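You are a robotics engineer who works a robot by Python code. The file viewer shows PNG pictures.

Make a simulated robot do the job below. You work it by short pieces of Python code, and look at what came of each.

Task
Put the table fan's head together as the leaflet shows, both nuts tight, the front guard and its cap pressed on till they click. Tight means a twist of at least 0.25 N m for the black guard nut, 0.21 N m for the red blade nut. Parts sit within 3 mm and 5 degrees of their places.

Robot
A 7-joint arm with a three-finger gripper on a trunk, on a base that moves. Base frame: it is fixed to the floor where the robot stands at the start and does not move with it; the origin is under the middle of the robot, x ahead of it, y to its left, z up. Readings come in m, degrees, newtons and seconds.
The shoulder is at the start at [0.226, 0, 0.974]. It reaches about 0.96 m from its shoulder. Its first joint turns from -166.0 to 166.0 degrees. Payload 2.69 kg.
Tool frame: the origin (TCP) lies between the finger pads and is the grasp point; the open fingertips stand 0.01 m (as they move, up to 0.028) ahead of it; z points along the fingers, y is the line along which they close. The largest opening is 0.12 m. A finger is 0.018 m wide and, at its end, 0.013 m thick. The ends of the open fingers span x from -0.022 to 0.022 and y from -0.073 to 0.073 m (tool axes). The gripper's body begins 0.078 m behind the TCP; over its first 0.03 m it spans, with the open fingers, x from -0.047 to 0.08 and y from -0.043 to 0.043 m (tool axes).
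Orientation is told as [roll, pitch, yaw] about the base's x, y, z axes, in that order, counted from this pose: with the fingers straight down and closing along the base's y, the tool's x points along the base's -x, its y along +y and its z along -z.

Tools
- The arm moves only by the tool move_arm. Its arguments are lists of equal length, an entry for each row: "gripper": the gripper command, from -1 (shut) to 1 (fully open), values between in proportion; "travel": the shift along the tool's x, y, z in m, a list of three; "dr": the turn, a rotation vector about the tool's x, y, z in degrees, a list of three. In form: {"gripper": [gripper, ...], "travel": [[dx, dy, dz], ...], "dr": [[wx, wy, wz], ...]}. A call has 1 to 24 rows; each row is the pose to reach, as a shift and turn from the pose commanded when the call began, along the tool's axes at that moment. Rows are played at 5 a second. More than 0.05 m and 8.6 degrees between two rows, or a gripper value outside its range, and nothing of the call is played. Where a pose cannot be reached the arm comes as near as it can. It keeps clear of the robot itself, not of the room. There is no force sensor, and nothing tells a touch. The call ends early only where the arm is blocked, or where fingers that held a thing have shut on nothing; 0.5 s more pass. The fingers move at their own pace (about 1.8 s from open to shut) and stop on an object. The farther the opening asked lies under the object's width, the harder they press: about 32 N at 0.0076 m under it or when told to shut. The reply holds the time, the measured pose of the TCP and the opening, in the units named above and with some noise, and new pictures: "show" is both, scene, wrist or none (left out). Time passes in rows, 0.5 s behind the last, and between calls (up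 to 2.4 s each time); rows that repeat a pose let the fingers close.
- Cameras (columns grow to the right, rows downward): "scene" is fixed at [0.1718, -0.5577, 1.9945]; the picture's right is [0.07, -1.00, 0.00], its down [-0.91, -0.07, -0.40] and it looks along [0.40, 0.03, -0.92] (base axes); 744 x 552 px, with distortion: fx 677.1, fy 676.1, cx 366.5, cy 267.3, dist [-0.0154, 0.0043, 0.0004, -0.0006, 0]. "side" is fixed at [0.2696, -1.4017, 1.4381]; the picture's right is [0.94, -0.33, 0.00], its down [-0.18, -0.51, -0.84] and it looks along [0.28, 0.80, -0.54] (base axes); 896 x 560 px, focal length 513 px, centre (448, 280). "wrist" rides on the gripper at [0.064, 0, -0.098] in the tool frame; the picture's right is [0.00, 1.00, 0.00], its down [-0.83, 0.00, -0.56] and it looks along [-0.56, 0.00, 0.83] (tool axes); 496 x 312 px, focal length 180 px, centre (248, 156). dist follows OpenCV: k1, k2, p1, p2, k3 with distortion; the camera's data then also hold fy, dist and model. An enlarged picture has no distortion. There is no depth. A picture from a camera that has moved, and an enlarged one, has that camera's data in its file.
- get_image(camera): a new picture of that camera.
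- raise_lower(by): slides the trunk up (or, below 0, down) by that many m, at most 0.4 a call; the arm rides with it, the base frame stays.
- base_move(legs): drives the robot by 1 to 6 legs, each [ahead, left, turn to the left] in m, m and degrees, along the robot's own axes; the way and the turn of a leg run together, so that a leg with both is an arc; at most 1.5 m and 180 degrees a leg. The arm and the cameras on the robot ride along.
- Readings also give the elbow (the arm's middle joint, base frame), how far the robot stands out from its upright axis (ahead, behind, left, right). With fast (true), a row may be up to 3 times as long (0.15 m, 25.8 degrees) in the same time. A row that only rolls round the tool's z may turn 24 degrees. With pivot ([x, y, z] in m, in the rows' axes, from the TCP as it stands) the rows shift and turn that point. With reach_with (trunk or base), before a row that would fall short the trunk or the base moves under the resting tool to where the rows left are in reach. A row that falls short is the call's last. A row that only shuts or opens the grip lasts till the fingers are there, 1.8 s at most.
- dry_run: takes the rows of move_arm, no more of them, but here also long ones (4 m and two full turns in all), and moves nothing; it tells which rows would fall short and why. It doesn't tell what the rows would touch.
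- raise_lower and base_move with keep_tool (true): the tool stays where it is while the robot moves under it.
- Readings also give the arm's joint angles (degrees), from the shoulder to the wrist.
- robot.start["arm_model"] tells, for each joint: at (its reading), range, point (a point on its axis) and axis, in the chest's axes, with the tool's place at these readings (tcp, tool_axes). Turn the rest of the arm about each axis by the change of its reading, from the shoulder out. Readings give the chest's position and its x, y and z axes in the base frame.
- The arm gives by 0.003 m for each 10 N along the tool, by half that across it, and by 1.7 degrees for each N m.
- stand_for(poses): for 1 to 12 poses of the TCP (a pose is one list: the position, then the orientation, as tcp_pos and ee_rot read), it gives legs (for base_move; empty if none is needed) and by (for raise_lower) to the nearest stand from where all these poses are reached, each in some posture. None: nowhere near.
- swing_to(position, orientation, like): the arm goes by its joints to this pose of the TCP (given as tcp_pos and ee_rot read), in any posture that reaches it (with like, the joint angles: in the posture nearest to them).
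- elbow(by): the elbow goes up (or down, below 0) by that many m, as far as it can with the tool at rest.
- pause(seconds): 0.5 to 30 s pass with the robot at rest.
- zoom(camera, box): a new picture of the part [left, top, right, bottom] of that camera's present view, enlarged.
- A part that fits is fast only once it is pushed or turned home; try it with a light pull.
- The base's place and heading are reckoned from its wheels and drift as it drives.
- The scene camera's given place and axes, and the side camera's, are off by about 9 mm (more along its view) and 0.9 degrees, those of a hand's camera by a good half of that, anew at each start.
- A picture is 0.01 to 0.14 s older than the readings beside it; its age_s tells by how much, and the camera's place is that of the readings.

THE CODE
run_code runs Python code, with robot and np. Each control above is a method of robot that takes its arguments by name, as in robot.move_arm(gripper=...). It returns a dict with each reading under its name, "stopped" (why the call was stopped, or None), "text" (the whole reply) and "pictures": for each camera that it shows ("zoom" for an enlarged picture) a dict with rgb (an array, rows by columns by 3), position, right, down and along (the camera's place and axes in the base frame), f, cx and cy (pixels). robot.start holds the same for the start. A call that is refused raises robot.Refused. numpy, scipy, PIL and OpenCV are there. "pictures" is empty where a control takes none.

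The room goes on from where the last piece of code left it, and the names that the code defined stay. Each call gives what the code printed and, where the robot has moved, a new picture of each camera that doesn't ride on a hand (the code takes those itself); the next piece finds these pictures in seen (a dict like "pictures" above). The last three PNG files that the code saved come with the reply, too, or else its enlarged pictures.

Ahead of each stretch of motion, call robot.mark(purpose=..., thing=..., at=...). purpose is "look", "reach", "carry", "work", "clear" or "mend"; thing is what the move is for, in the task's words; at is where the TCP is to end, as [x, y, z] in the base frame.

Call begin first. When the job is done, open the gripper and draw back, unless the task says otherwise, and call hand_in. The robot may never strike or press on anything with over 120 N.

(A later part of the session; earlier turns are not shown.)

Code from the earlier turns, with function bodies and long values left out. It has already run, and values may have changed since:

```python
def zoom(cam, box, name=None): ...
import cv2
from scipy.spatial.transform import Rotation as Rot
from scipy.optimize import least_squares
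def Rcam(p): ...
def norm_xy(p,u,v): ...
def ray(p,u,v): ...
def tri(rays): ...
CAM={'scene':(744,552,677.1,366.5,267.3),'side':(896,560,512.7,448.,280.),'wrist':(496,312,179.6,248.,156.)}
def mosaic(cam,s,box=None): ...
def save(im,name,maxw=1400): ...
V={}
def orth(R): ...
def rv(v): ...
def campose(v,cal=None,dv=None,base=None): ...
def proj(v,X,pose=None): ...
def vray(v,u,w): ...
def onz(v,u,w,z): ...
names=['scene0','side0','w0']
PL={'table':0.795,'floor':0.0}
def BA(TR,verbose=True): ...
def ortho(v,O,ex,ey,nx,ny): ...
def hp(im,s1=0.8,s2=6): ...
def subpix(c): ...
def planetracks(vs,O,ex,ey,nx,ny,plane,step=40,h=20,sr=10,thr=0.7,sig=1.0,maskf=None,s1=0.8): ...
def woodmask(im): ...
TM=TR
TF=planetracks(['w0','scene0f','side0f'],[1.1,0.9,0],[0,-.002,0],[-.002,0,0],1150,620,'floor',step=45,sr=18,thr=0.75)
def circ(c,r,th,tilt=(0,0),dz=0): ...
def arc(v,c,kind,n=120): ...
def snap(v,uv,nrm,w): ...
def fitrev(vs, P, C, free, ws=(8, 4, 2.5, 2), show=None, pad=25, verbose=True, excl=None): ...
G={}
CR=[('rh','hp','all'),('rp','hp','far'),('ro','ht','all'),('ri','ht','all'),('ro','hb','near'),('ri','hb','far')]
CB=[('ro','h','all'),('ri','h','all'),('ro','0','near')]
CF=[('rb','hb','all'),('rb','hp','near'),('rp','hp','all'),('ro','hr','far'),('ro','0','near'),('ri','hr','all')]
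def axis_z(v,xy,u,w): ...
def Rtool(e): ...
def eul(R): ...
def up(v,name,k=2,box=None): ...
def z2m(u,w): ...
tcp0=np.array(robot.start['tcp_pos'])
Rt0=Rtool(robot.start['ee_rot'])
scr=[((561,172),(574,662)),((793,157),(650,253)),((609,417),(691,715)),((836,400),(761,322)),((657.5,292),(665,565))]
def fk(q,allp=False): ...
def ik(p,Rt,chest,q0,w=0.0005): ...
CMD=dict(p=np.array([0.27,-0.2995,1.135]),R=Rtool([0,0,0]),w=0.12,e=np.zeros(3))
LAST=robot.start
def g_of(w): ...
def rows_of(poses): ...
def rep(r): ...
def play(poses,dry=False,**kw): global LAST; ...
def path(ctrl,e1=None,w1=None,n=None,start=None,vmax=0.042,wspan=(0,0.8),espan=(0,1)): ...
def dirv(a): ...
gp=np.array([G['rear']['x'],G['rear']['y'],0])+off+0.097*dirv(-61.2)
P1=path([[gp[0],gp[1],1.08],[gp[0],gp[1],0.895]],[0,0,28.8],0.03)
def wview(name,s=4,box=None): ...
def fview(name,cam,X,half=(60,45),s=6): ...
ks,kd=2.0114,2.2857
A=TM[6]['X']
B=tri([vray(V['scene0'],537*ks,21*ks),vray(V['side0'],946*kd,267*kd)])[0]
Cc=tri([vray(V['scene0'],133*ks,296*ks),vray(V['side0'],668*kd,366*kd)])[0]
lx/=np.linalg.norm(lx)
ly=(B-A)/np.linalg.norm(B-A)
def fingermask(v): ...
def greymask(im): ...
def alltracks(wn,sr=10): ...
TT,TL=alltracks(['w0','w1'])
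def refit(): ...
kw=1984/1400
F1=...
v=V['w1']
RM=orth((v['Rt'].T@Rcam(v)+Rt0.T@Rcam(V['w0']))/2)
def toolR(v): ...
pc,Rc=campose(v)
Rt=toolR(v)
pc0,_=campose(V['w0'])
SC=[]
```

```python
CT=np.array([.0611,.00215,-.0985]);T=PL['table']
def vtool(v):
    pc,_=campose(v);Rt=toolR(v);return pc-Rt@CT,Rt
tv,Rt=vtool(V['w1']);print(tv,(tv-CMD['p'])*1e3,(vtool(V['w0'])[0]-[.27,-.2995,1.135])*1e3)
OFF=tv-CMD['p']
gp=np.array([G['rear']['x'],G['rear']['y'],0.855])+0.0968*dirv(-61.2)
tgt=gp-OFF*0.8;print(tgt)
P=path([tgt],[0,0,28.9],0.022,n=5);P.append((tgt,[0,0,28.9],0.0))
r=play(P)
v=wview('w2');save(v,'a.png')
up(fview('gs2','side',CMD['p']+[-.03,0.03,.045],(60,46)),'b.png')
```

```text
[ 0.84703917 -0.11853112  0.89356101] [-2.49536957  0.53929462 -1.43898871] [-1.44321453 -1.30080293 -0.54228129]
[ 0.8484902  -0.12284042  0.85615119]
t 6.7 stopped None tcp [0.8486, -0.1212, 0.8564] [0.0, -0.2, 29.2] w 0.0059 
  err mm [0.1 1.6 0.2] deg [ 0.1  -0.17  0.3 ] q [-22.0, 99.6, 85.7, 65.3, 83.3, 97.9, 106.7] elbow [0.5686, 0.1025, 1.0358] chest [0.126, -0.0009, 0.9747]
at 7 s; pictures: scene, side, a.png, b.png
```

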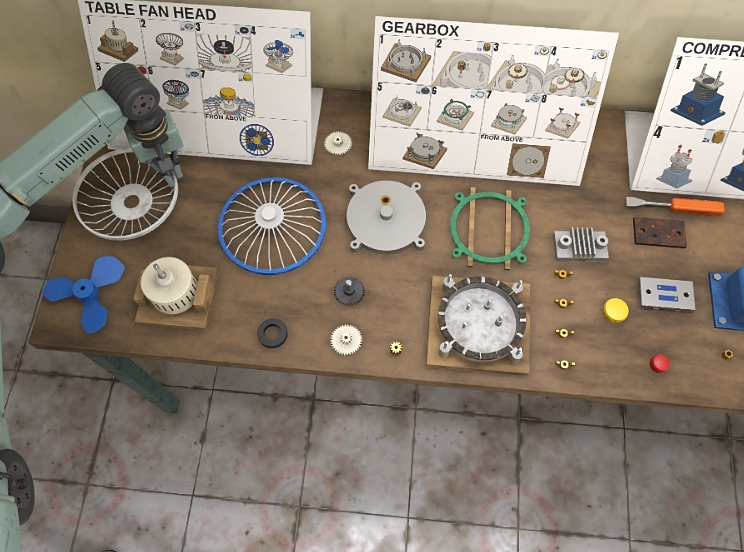

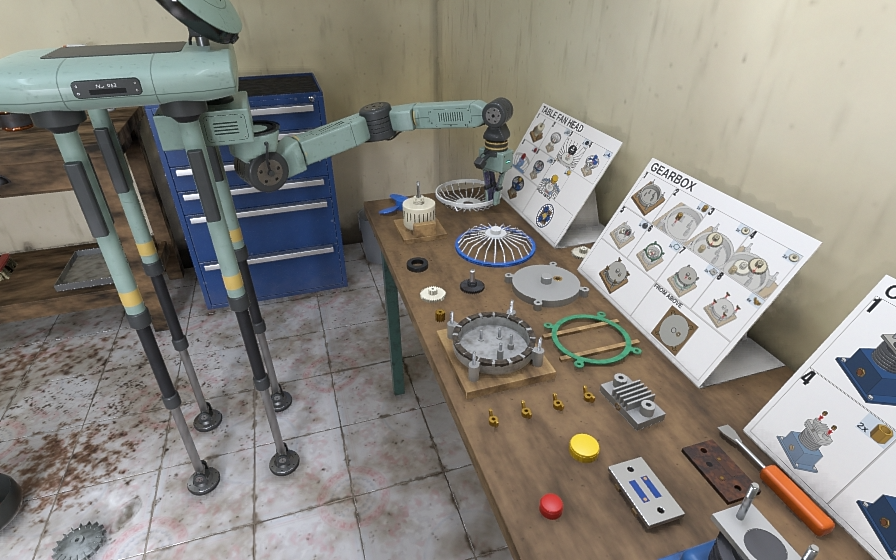

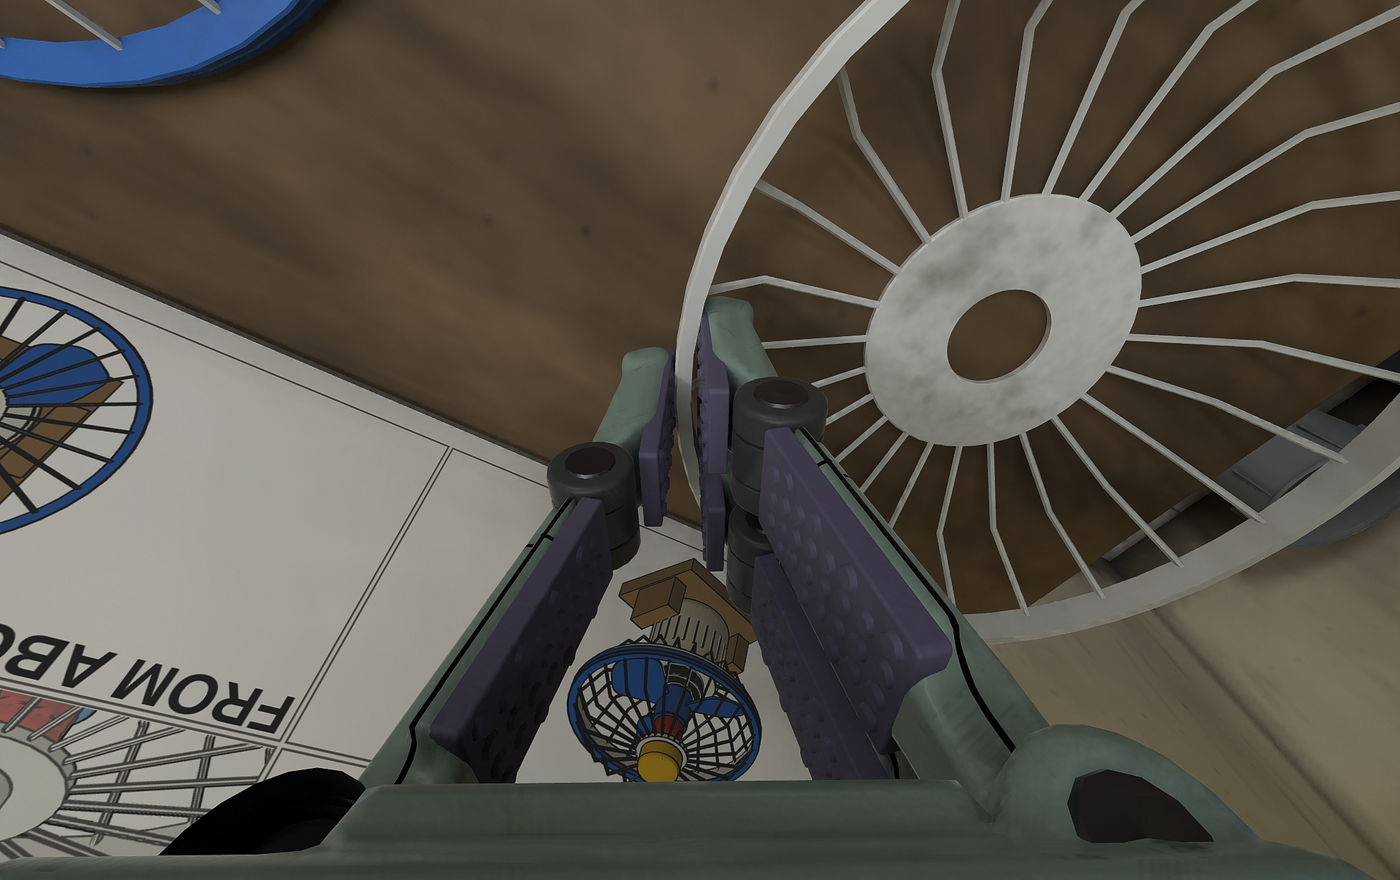

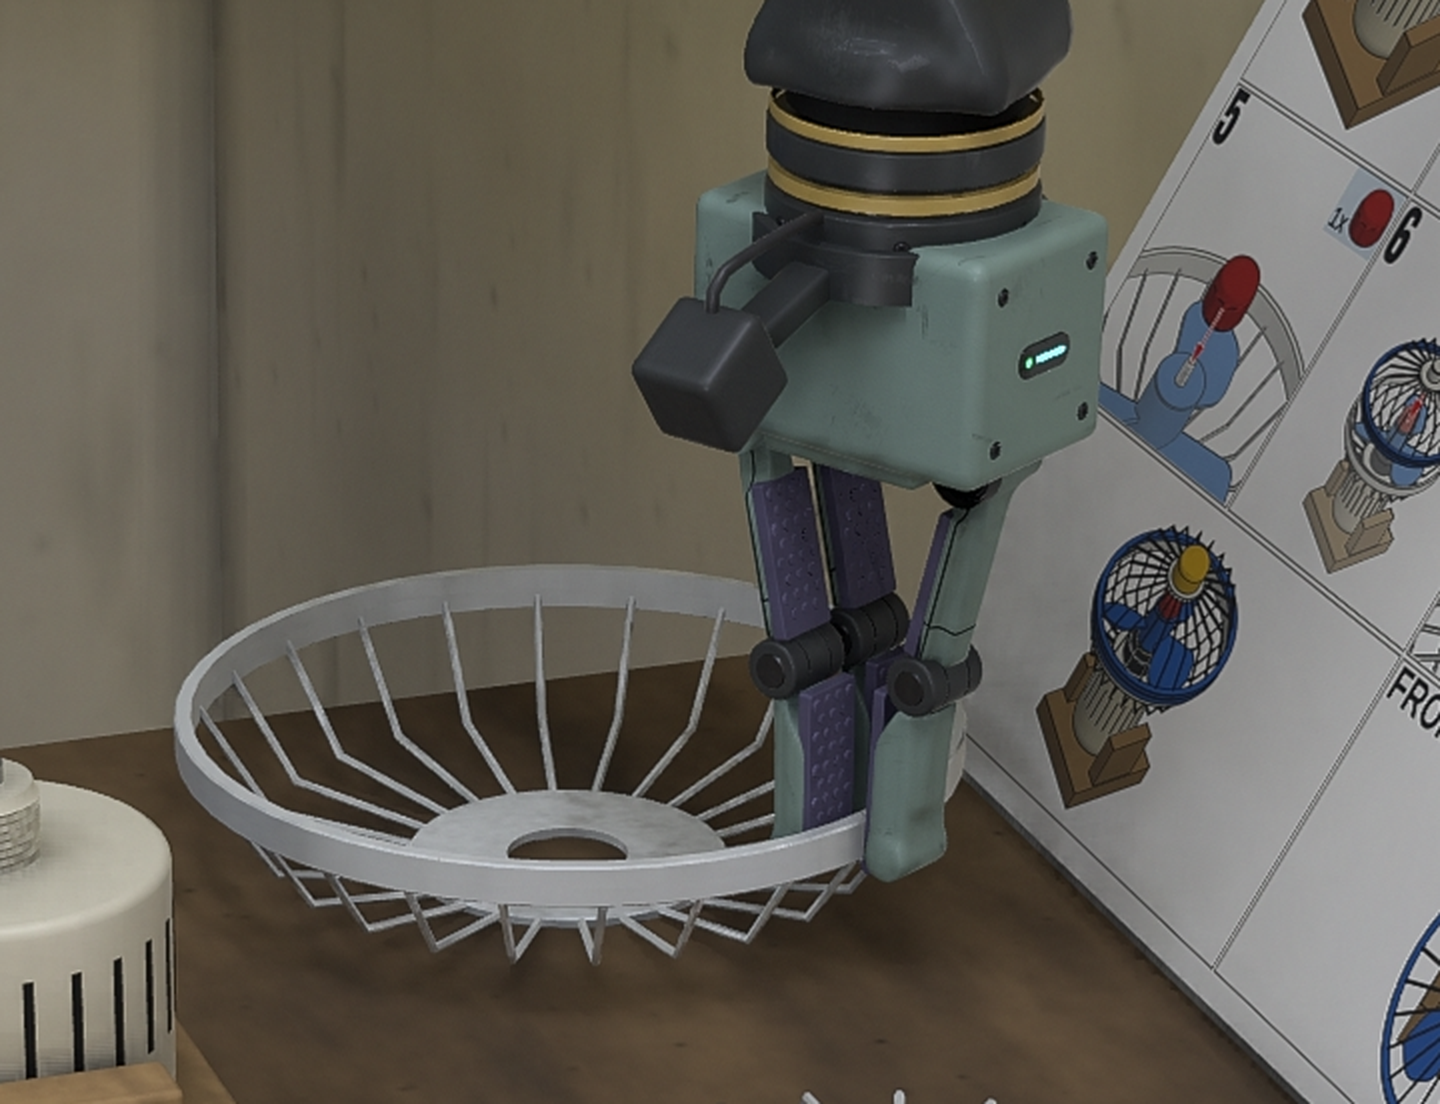

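```python
def localize(n,sr=8,leaf=True,verbose=True,ref='scene0'):
    v=V[n]
    for it in range(2):
        Ts=planetracks([ref,n],[1.05,0.1,T],[0,-.0007,0],[-.0007,0,0],1850,830,'table',step=16,h=16,sr=sr if it==0 else 4,thr=0.75,maskf=woodmask,s1=1.3)
        X=[onz(V[ref],*t['obs'][ref],T) for t in Ts];q=[t['obs'][n] for t in Ts];nt=len(X)
        Fs=planetracks(['w0',n],[1.1,0.9,PL['floor']],[0,-.003,0],[-.003,0,0],800,420,'floor',step=30,h=16,sr=6,thr=0.8)
        X+=[onz(V['w0'],*t['obs']['w0'],PL['floor']) for t in Fs];q+=[t['obs'][n] for t in Fs]
        if leaf:
            for t in TL:
                if 'scene0' not in t['obs']: continue
                O=t['X']-(lx+ly)*.0005*26;b=ortho(v,O,lx*.0005,ly*.0005,53,53)
                if (b.sum(2)==0).any() or not greymask(b).all(): continue
                a=ortho(V['scene0'],O,lx*.0005,ly*.0005,53,53)
                s=subpix(cv2.matchTemplate(hp(b,1),hp(a,1)[8:-8,8:-8],cv2.TM_CCOEFF_NORMED))
                if s and s[1]>.8: X.append(t['X']);q.append(proj(v,t['X']+(s[0][0]-8)*lx*.0005+(s[0][1]-8)*ly*.0005))
        X=np.array(X);q=np.array(q)
        if len(X)<6: print('few',len(X));return
        pr=np.array([.003]*3+[np.radians(.15)]*3)
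        f=lambda d:np.concatenate([(proj(v,X,campose(v,None,d))-q).ravel()/0.4,d/pr])
        s=least_squares(f,v['dv'],loss='soft_l1',x_scale=1e-3);s=least_squares(f,s.x,loss='cauchy',x_scale=1e-3);v['dv']=s.x
    tv,Rt=vtool(v)
    if verbose: print(n,'pts',nt,len(Fs),len(X),'med',(np.median(np.abs(s.fun[:-6]))*.4).round(2),'dv',(s.x[:3]*1e3).round(2),np.degrees(s.x[3:]).round(2),'sd',(np.sqrt(np.diag(np.linalg.inv(s.jac.T@s.jac)))[:3]*1e3).round(2),'\n  tool',tv.round(4),eul(Rt).round(2),'vis-cmd',((tv-v['cmd']['p'])*1e3).round(2),Rot.from_matrix(Rt@v['cmd']['R'].T).as_rotvec(degrees=True).round(2),'vis-read',((tv-v['tcp'])*1e3).round(2))
    return tv,Rt
localize('w1');localize('w2')
P=fitrev(['w2','gs2'],G['rear'],CR,['x','y','z','tx','ty'],ws=(12,6,3,2),show='a.png')
CM=[('rs','hs','all'),('rs2','hs2','near'),('rc','hc','near'),('rc','hb','near'),('rt','hb2','near')]
G['motor']=fitrev(['sm','cm','w0'],dict(x=TM[0]['X'][0]+.0005,y=TM[0]['X'][1]+.0005,z=T,rs=.0028,hs=.1463,rs2=.0038,hs2=.1443,rc=.007,hc=.1063,hb=.1023,rt=.015,hb2=.0993),CM,['x','y','hs','rs','hs2','rc','hc','hb','hb2'],ws=(2,1.5,1.5),show='b.png',pad=15)
```

```text
w1 pts 49 0 70 med 0.2 dv [-0.    0.14 -0.72] [-0.03  0.05 -0.1 ] sd [0.07 0.04 0.09] 
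  tool [ 0.8471 -0.1184  0.8936] [ 0.15 -0.33 28.52] vis-cmd [-2.45  0.64 -1.44] [ 0.29 -0.22 -0.28] vis-read [-0.81 -0.43 -0.04]
w2 pts 48 0 58 med 0.36 dv [0.43 2.01 1.  ] [-0.03  0.09 -0.05] sd [0.06 0.05 0.14] 
  tool [ 0.8469 -0.1228  0.8556] [ 0.15 -0.31 29.08] vis-cmd [-1.61  0.05 -0.56] [ 0.28 -0.2   0.18] vis-read [-1.72 -1.59 -0.8 ]
{'x': 799.27, 'y': -38.46, 'z': 802.48, 'rh': 15.51, 'rp': 40.59, 'hp': 3.13, 'ro': 99.87, 'ri': 95.89, 'ht': 42.38, 'hb': 32.32, 'tx': -0.1, 'ty': -0.0} n 787 med 0.29
{'x': 606.5, 'y': -167.9, 'z': 802.35, 'rs': 3.01, 'hs': 146.2, 'rs2': 3.8, 'hs2': 144.18, 'rc': 7.04, 'hc': 106.16, 'hb': 102.16, 'rt': 15.0, 'hb2': 99.1, 'tx': 0.0, 'ty': 0.0} n 1026 med 0.14
at 7 s; pictures: a.png, b.png
```

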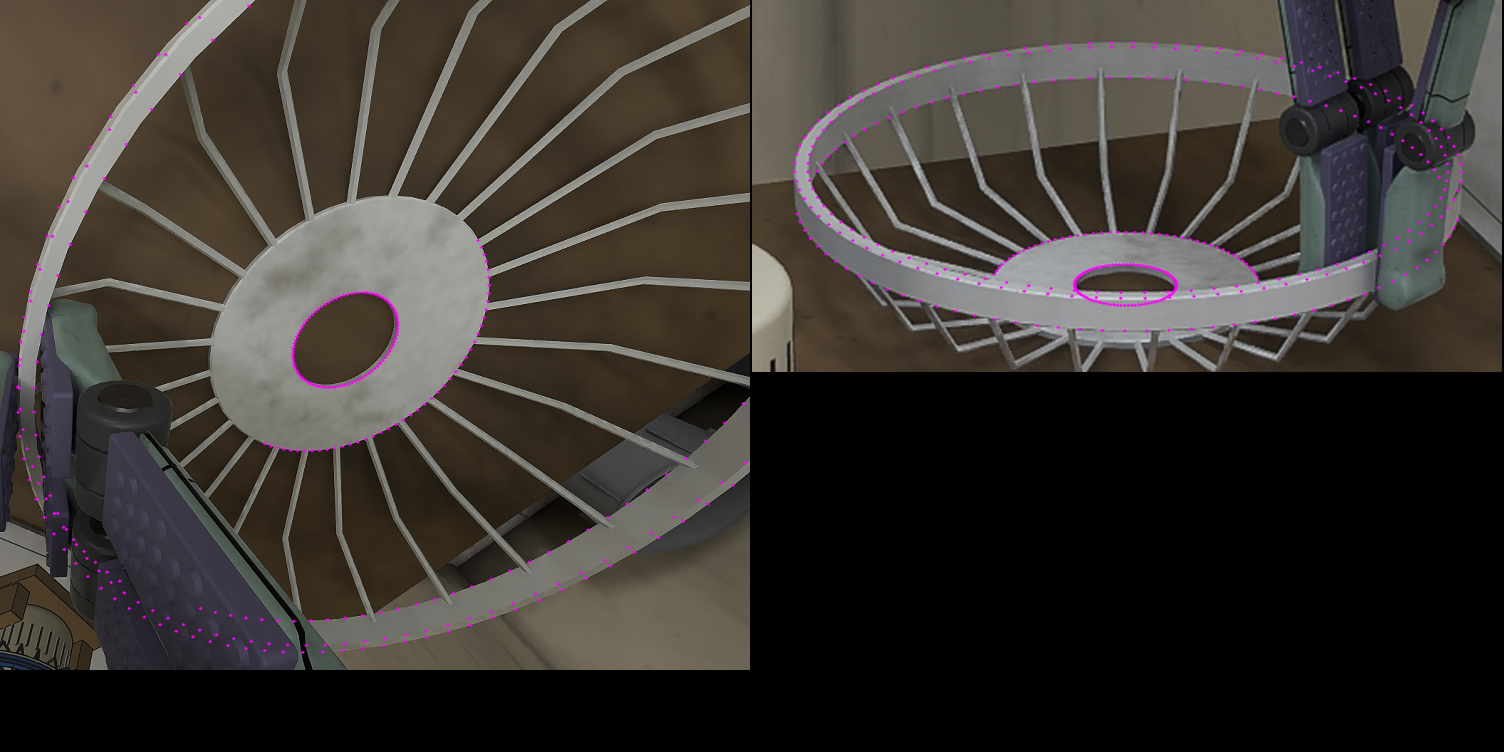

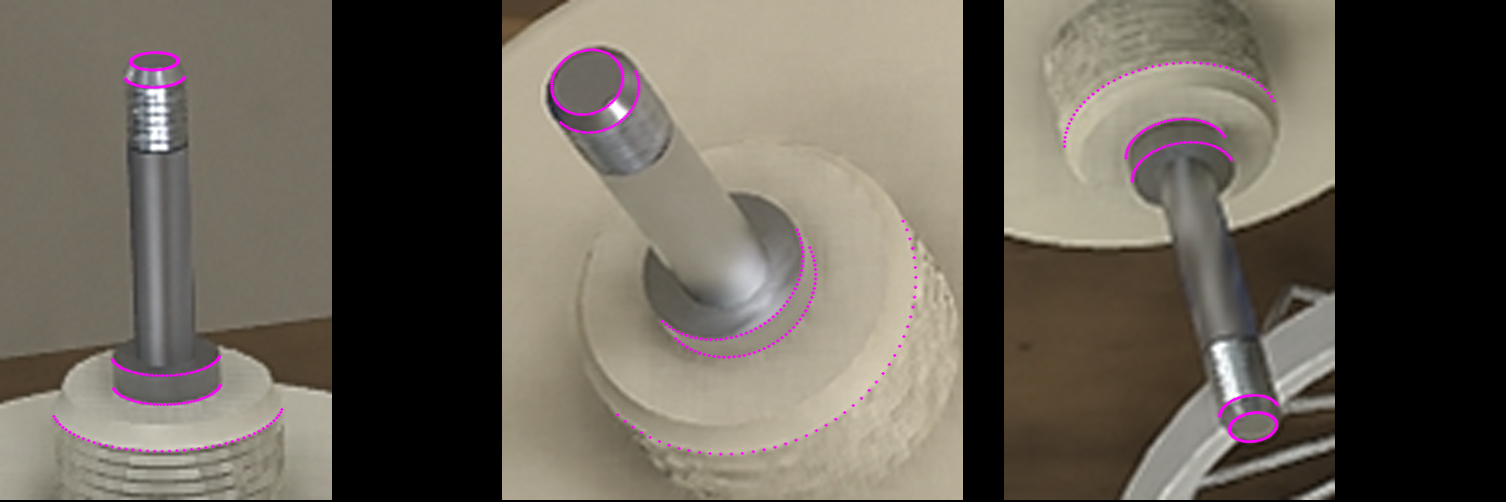

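```python
AXM=np.array([G['motor']['x'],G['motor']['y']])
rel=np.array([P['x'],P['y'],P['z']])-CMD['p'];print(rel)
seat=np.array([AXM[0],AXM[1],T+.0862])-rel
robot.mark(purpose='carry',thing='rear guard',at=seat.tolist())
c=CMD['p']
r=play(path([c+[0,0,.14],c+[-.06,-.04,.18]],vmax=.035))
v=wview('w3');localize('w3')
X=CMD['p']+rel;fview('gs3','side',X+[0,0,.02],(60,46));fview('gc3','scene',X+[0,0,.02],(75,65),4)
P3=dict(P);P3.update(x=X[0],y=X[1],z=X[2])
P3=fitrev(['w3','gs3','gc3'],P3,CR,['x','y','z','tx','ty'],ws=(12,6,3,2),show='a.png')
```

```text
[-0.04922401  0.08437888 -0.05367158]
t 8.8 stopped None tcp [0.7878, -0.1622, 1.0352] [-0.1, 0.0, 28.6] w 0.0059 
  err mm [-0.7  0.6 -1. ] deg [-0.09 -0.05 -0.3 ] q [-17.7, 114.0, 77.4, 61.2, 73.8, 111.7, 102.0] elbow [0.5469, 0.0664, 1.1275] chest [0.126, -0.0009, 0.9747]
w3 pts 106 0 160 med 0.13 dv [-0.51  0.41  0.06] [-0.06  0.03 -0.09] sd [0.09 0.05 0.08] 
  tool [ 0.787  -0.1634  1.035 ] [-0.1  -0.13 28.61] vis-cmd [-1.49 -0.54 -1.13] [-0.03 -0.17 -0.29] vis-read [-0.8  -1.18 -0.18]
{'x': 740.24, 'y': -79.42, 'z': 980.27, 'rh': 15.51, 'rp': 40.59, 'hp': 3.13, 'ro': 99.87, 'ri': 95.89, 'ht': 42.38, 'hb': 32.32, 'tx': -1.15, 'ty': -0.35} n 1180 med 0.3
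at 9 s; pictures: scene, side, a.png
```

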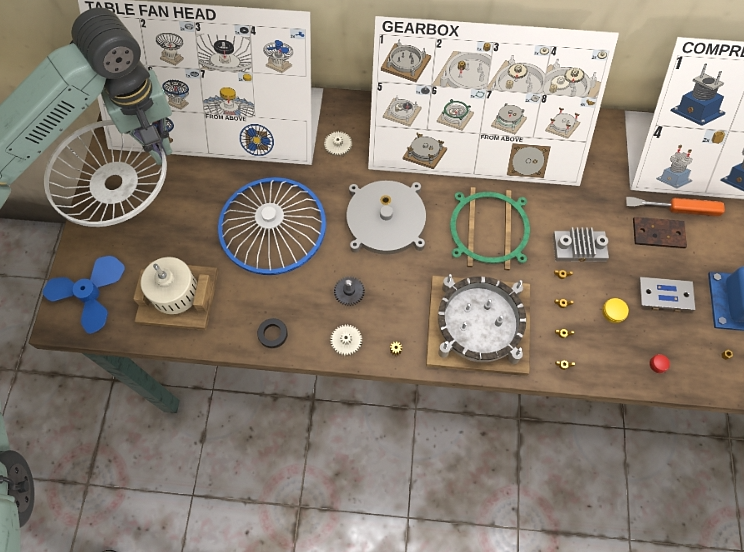

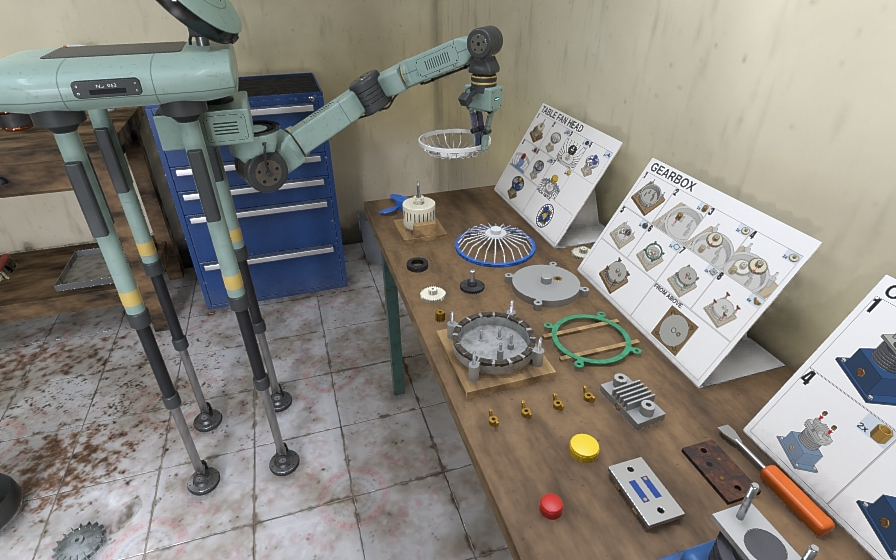

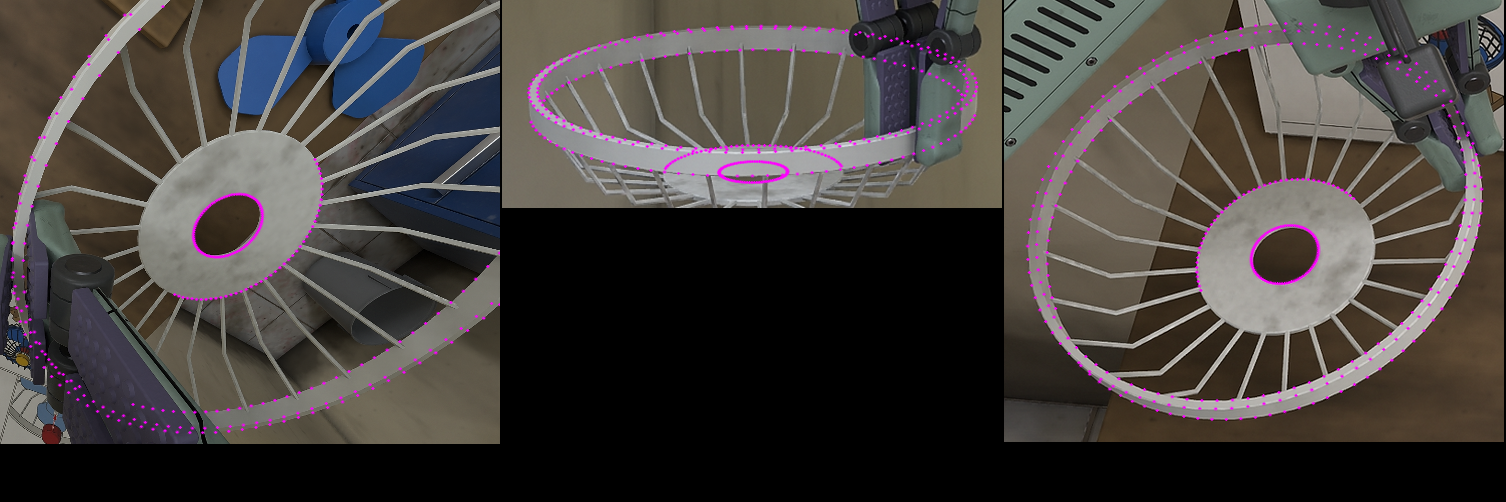

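```python
relT=(np.array([P3['x'],P3['y'],P3['z']])-CMD['p'])@CMD['R']
e=[1.0,-0.15,28.9];rel=Rtool(e)@relT
tg=np.array([AXM[0],AXM[1],T+.110])-rel
Pp=path([tg+[0,0,.07],tg+[0,0,.06],tg],e,vmax=.028,espan=(0,.6))
for p,_,_ in Pp: print(((p+rel-[AXM[0],AXM[1],T])*1e3).round(1))
```

```text
[127.8  85.6 179.6]
[115.1  77.1 179.6]
[ 95.4  63.9 179.6]
[ 74.3  49.8 179.5]
[ 53.2  35.7 179.2]
[ 32.1  21.5 178.6]
[ 11.    7.4 177.4]
[  0.    0.  163.3]
[  0.    0.  140.5]
[  0.   0. 124.]
[  0.    0.  113.8]
[  0.   0. 110.]
at 9 s; pictures: none, as the robot has not moved
```

```python
Pp=Pp[:7]+[(tg+[.0015,.001,.061],e,0),(tg+[0,0,.046],e,0)]+Pp[8:]
r=play(Pp)
v=wview('w4');localize('w4')
X=CMD['p']+rel;fview('gs4','side',X+[0,0,.02],(60,46));fview('gc4','scene',X+[0,0,.02],(75,65),5)
P4=dict(P);P4.update(x=X[0],y=X[1],z=X[2])
P4=fitrev(['w4','gs4','gc4'],P4,CR,['x','y','z','tx','ty'],ws=(12,6,3,2),show='a.png')
_=fitrev(['w4','gc4'],P4,CR[:2],['x','y','z'],ws=(3,2),show='b.png')
_=fitrev(['w4','gs4','gc4'],G['motor'],CM,['x','y'],ws=(3,2),show='c.png')
```

```text
t 11.7 stopped None tcp [0.6555, -0.2513, 0.965] [1.1, -0.2, 28.9] w 0.0059 
  err mm [ 0.4  0.9 -1.5] deg [0.11 0.   0.  ] q [-19.4, 110.9, 75.8, 92.3, 67.9, 103.5, 73.1] elbow [0.5536, 0.0783, 1.1088] chest [0.1261, -0.0009, 0.9747]
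w4 pts 130 0 148 med 0.18 dv [-0.52 -0.08  1.34] [-0.01  0.01 -0.13] sd [0.05 0.05 0.08] 
  tool [ 0.6534 -0.253   0.9656] [ 1.09 -0.3  28.8 ] vis-cmd [-1.7  -0.75 -0.91] [ 0.15 -0.09 -0.1 ] vis-read [-2.12 -1.68  0.64]
{'x': 606.04, 'y': -168.1, 'z': 912.65, 'rh': 15.51, 'rp': 40.59, 'hp': 3.13, 'ro': 99.87, 'ri': 95.89, 'ht': 42.38, 'hb': 32.32, 'tx': -0.16, 'ty': 0.05} n 1241 med 0.34
{'x': 606.05, 'y': -168.0, 'z': 912.47, 'rh': 15.51, 'rp': 40.59, 'hp': 3.13, 'ro': 99.87, 'ri': 95.89, 'ht': 42.38, 'hb': 32.32, 'tx': -0.16, 'ty': 0.05} n 331 med 0.33
{'x': 606.44, 'y': -168.03, 'z': 802.35, 'rs': 3.01, 'hs': 146.2, 'rs2': 3.8, 'hs2': 144.18, 'rc': 7.04, 'hc': 106.16, 'hb': 102.16, 'rt': 15.0, 'hb2': 99.1, 'tx': 0.0, 'ty': 0.0} n 877 med 0.3
at 12 s; pictures: scene, side, a.png, b.png, c.png
```

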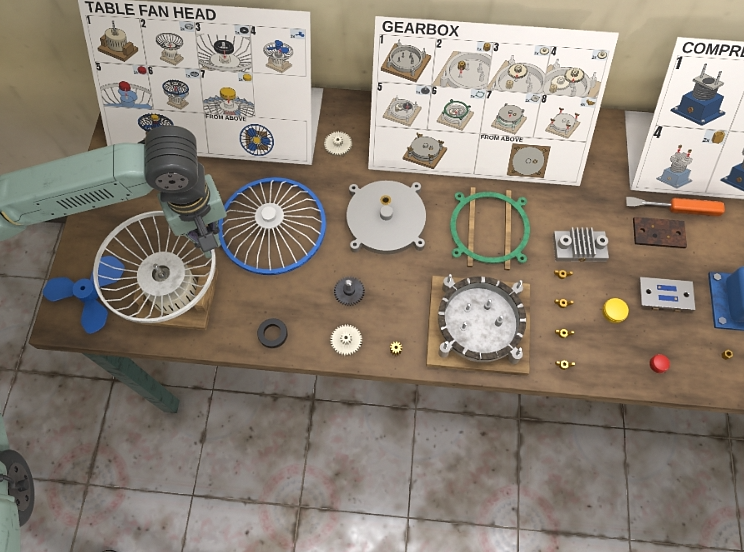

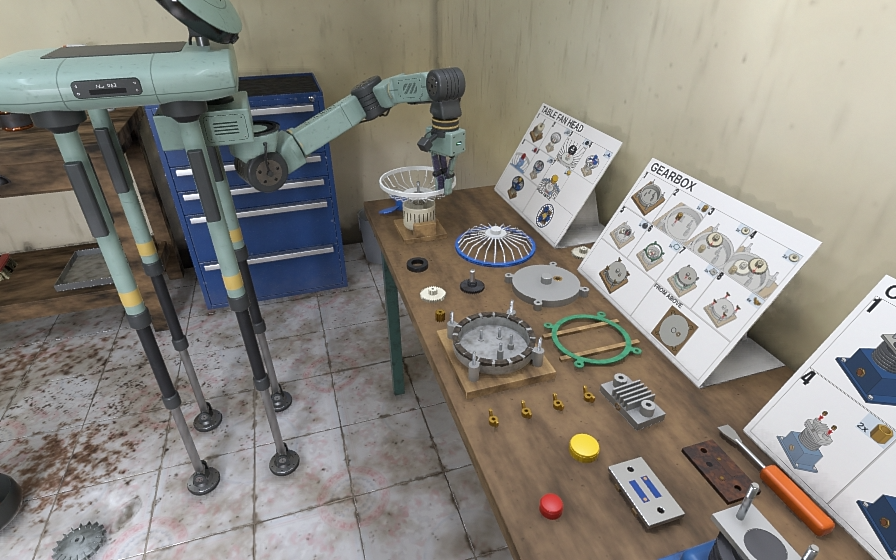

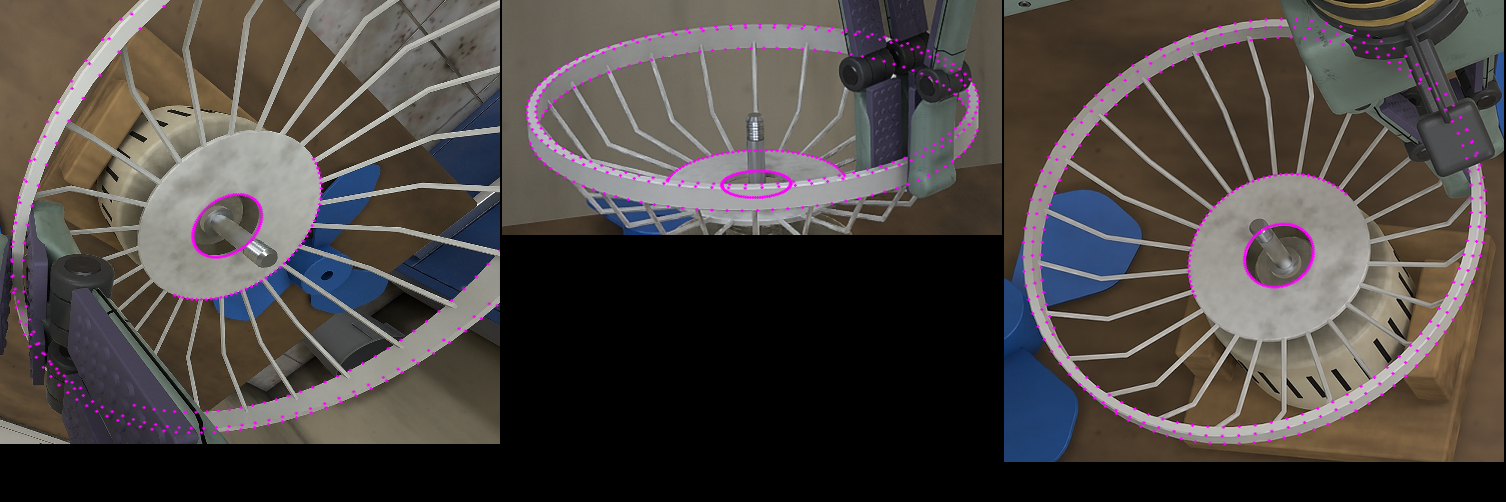

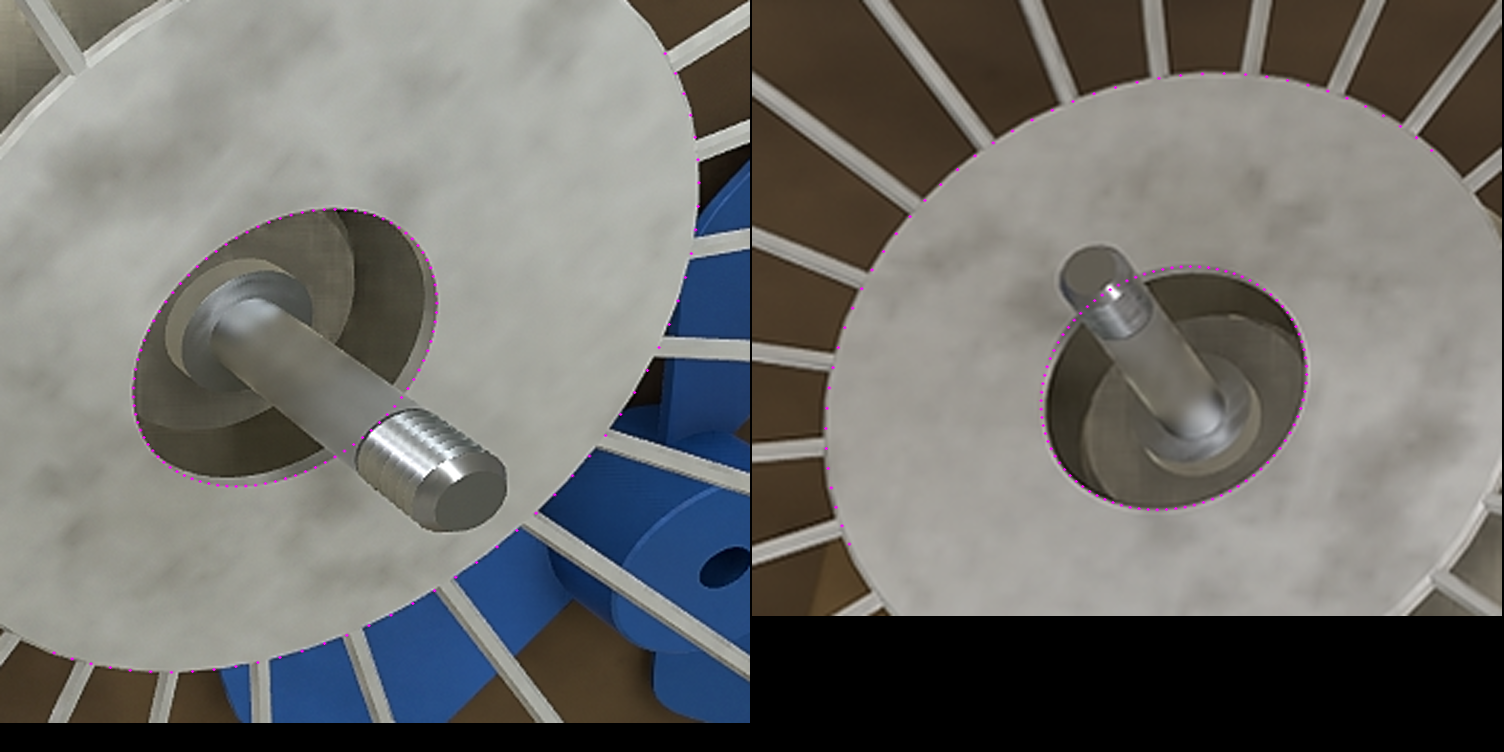

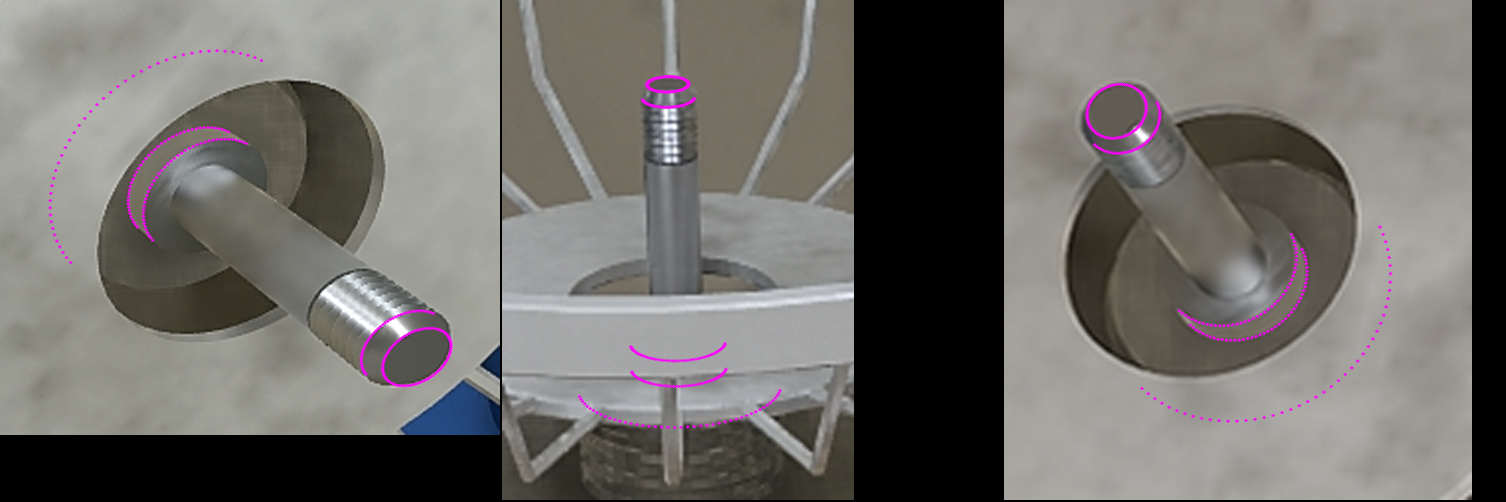

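```python
AXM=np.array([.60646,-.16798])
c=CMD['p']+[.0004,0,0]
r=play([(c+[0,0,-d],e,0) for d in(.003,.007,.011,.015,.019,.0225,.025)])
v=wview('w5');localize('w5')
X=np.array([*AXM,T+.0862]);fview('gs5','side',X+[0,0,.02],(60,46));fview('gc5','scene',X+[0,0,.02],(75,65),5)
P5=dict(P);P5.update(x=X[0],y=X[1],z=X[2])
P5=fitrev(['w5','gs5','gc5'],P5,CR,['x','y','z','tx','ty'],ws=(12,6,3,2),show='a.png')
up(v,'b.png',2,[1150,250,1700,700])
```

```text
t 13.6 stopped None tcp [0.6557, -0.2518, 0.9411] [1.1, -0.2, 28.9] w 0.0059 
  err mm [ 0.2  0.4 -0.4] deg [0.11 0.   0.  ] q [-19.8, 109.0, 77.4, 94.5, 69.5, 101.5, 72.5] elbow [0.5547, 0.08, 1.0989] chest [0.126, -0.0009, 0.9747]
w5 pts 123 0 135 med 0.19 dv [0.09 1.08 1.12] [ 0.03  0.03 -0.03] sd [0.05 0.05 0.07] 
  tool [ 0.6541 -0.2532  0.9404] [ 1.1  -0.3  28.77] vis-cmd [-1.38 -0.95 -1.13] [ 0.16 -0.09 -0.13] vis-read [-1.6  -1.38 -0.68]
{'x': 606.71, 'y': -168.29, 'z': 887.68, 'rh': 15.51, 'rp': 40.59, 'hp': 3.13, 'ro': 99.87, 'ri': 95.89, 'ht': 42.38, 'hb': 32.32, 'tx': -0.02, 'ty': 0.08} n 1226 med 0.38
at 14 s; pictures: scene, side, a.png, b.png
```

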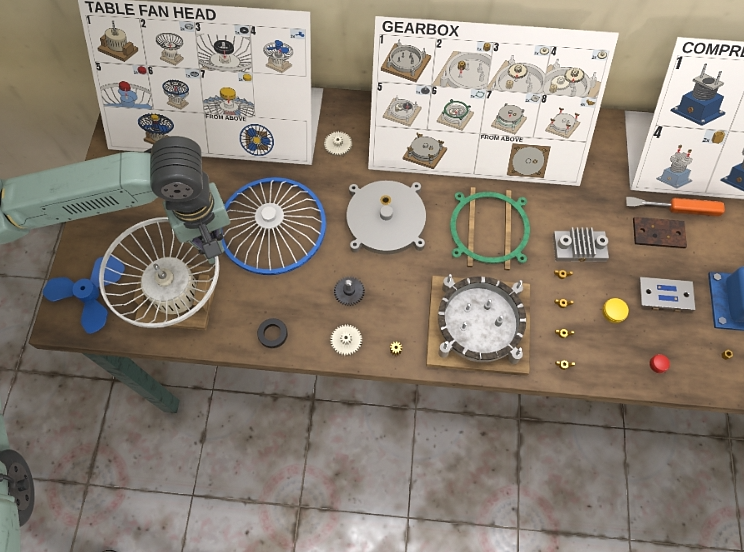

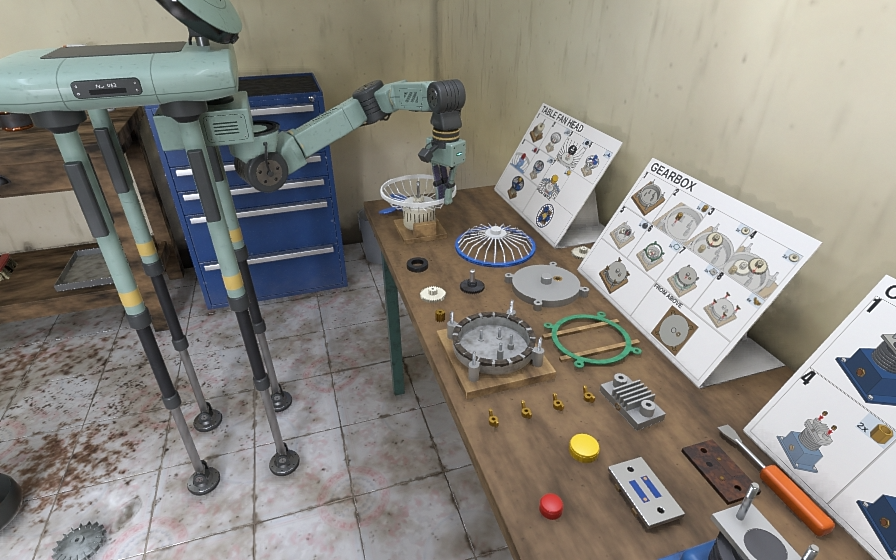

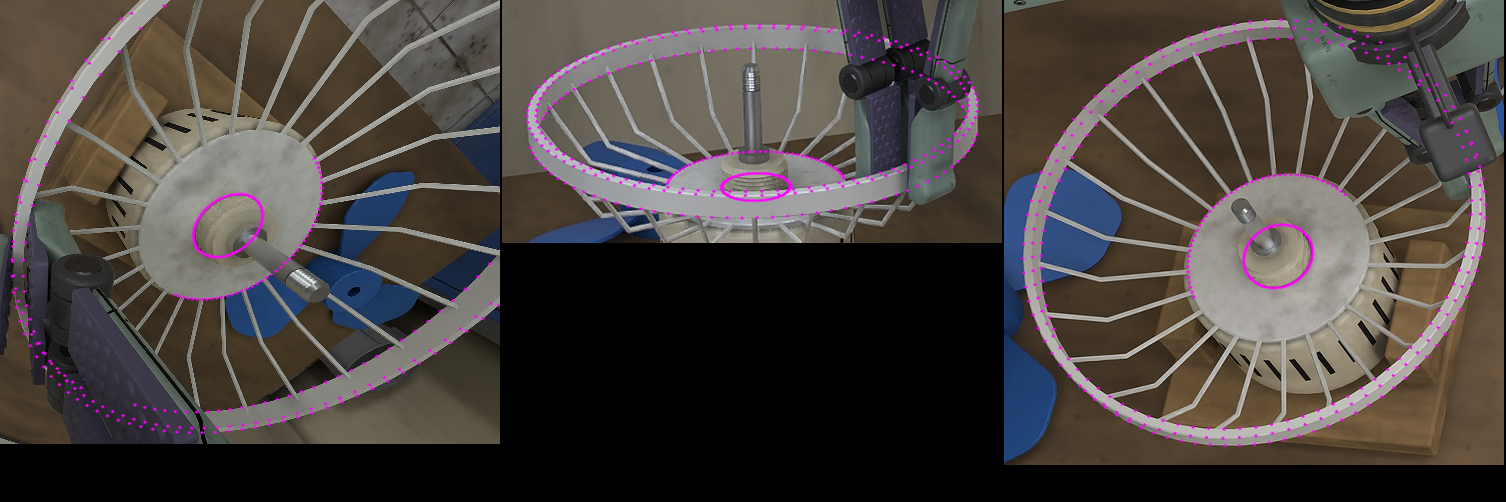

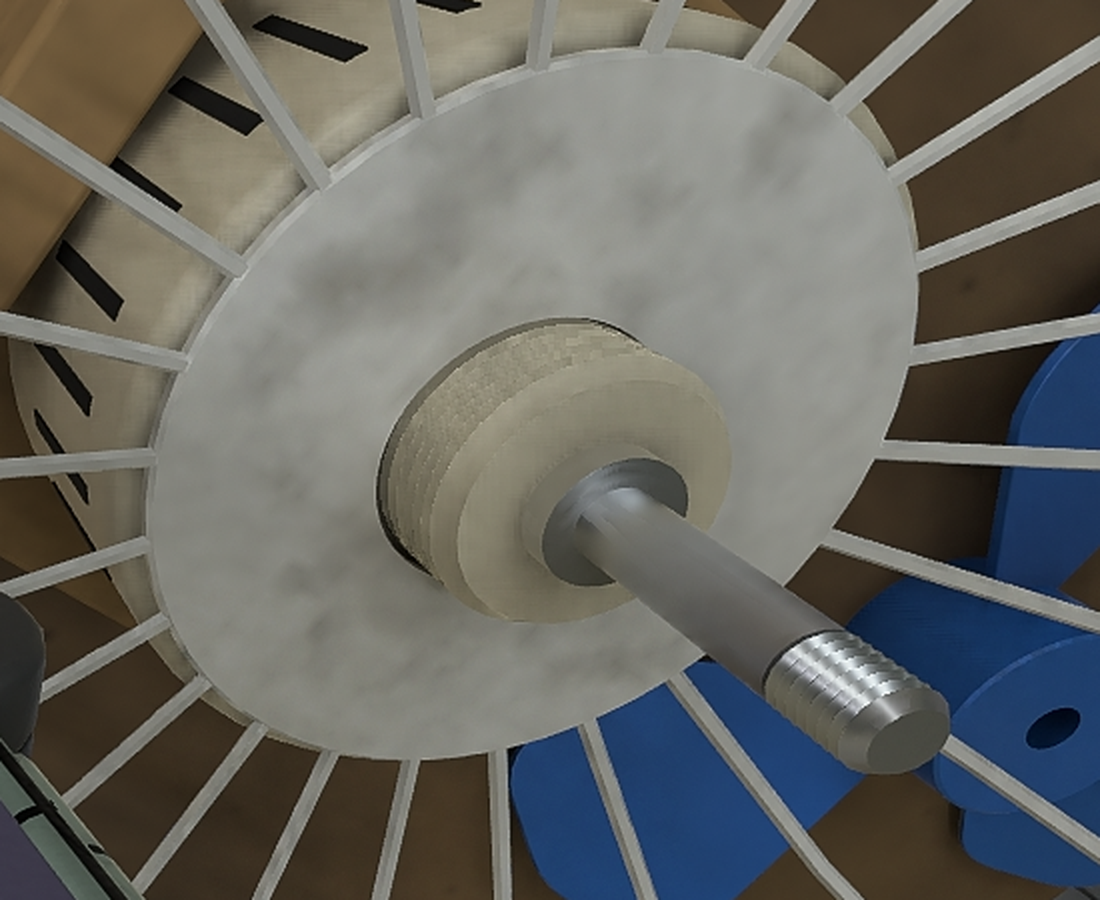

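```python
def overlay(v,lines,name,pad=25,sz=900):
    al=[proj(v,np.array(L)) for L,c in lines];A=np.vstack(al);H,W=v['rgb'].shape[:2]
    l,t=np.maximum(A.min(0)-pad,0).astype(int);r_,b=np.minimum(A.max(0)+pad,[W,H]).astype(int)
    k=sz/max(r_-l,b-t);im=cv2.resize(v['rgb'][t:b,l:r_],None,fx=k,fy=k,interpolation=cv2.INTER_CUBIC)
    for a,(L,c) in zip(al,lines): cv2.polylines(im,[np.round(((a-[l,t])*k-0.5)*16).astype(np.int32)],False,c,1,cv2.LINE_AA,4)
    if name: save(im,name)
    return im
v=V['sm'];th=arc(v,AXM,'near')
overlay(v,[(circ([*AXM,T+h],.015,th),c) for h,c in[(.0862,(255,0,0)),(.0842,(0,0,255))]]+[(circ([*AXM,T+h],.042,th+np.pi),c) for h,c in[(.0862,(255,0,0)),(.0842,(0,0,255))]],'a.png',sz=1300)
tv,Rt=vtool(V['w1'])
def box(x0,x1,y0,y1,z): return np.array([[x0,y0,z],[x1,y0,z],[x1,y1,z],[x0,y1,z],[x0,y0,z]])*1e-3
L=[(tv+box(*b,z)@Rt.T,c) for z,c in[(28,(255,0,0))] for b in[(-9,9,-15.2,-28.2),(4,22,15.2,28.2),(-22,-4,15.2,28.2)]]
overlay(V['gs1'],L,'b.png');overlay(V['w1'],L,'c.png',pad=50)
```

```text
at 14 s; pictures: a.png, b.png, c.png
```

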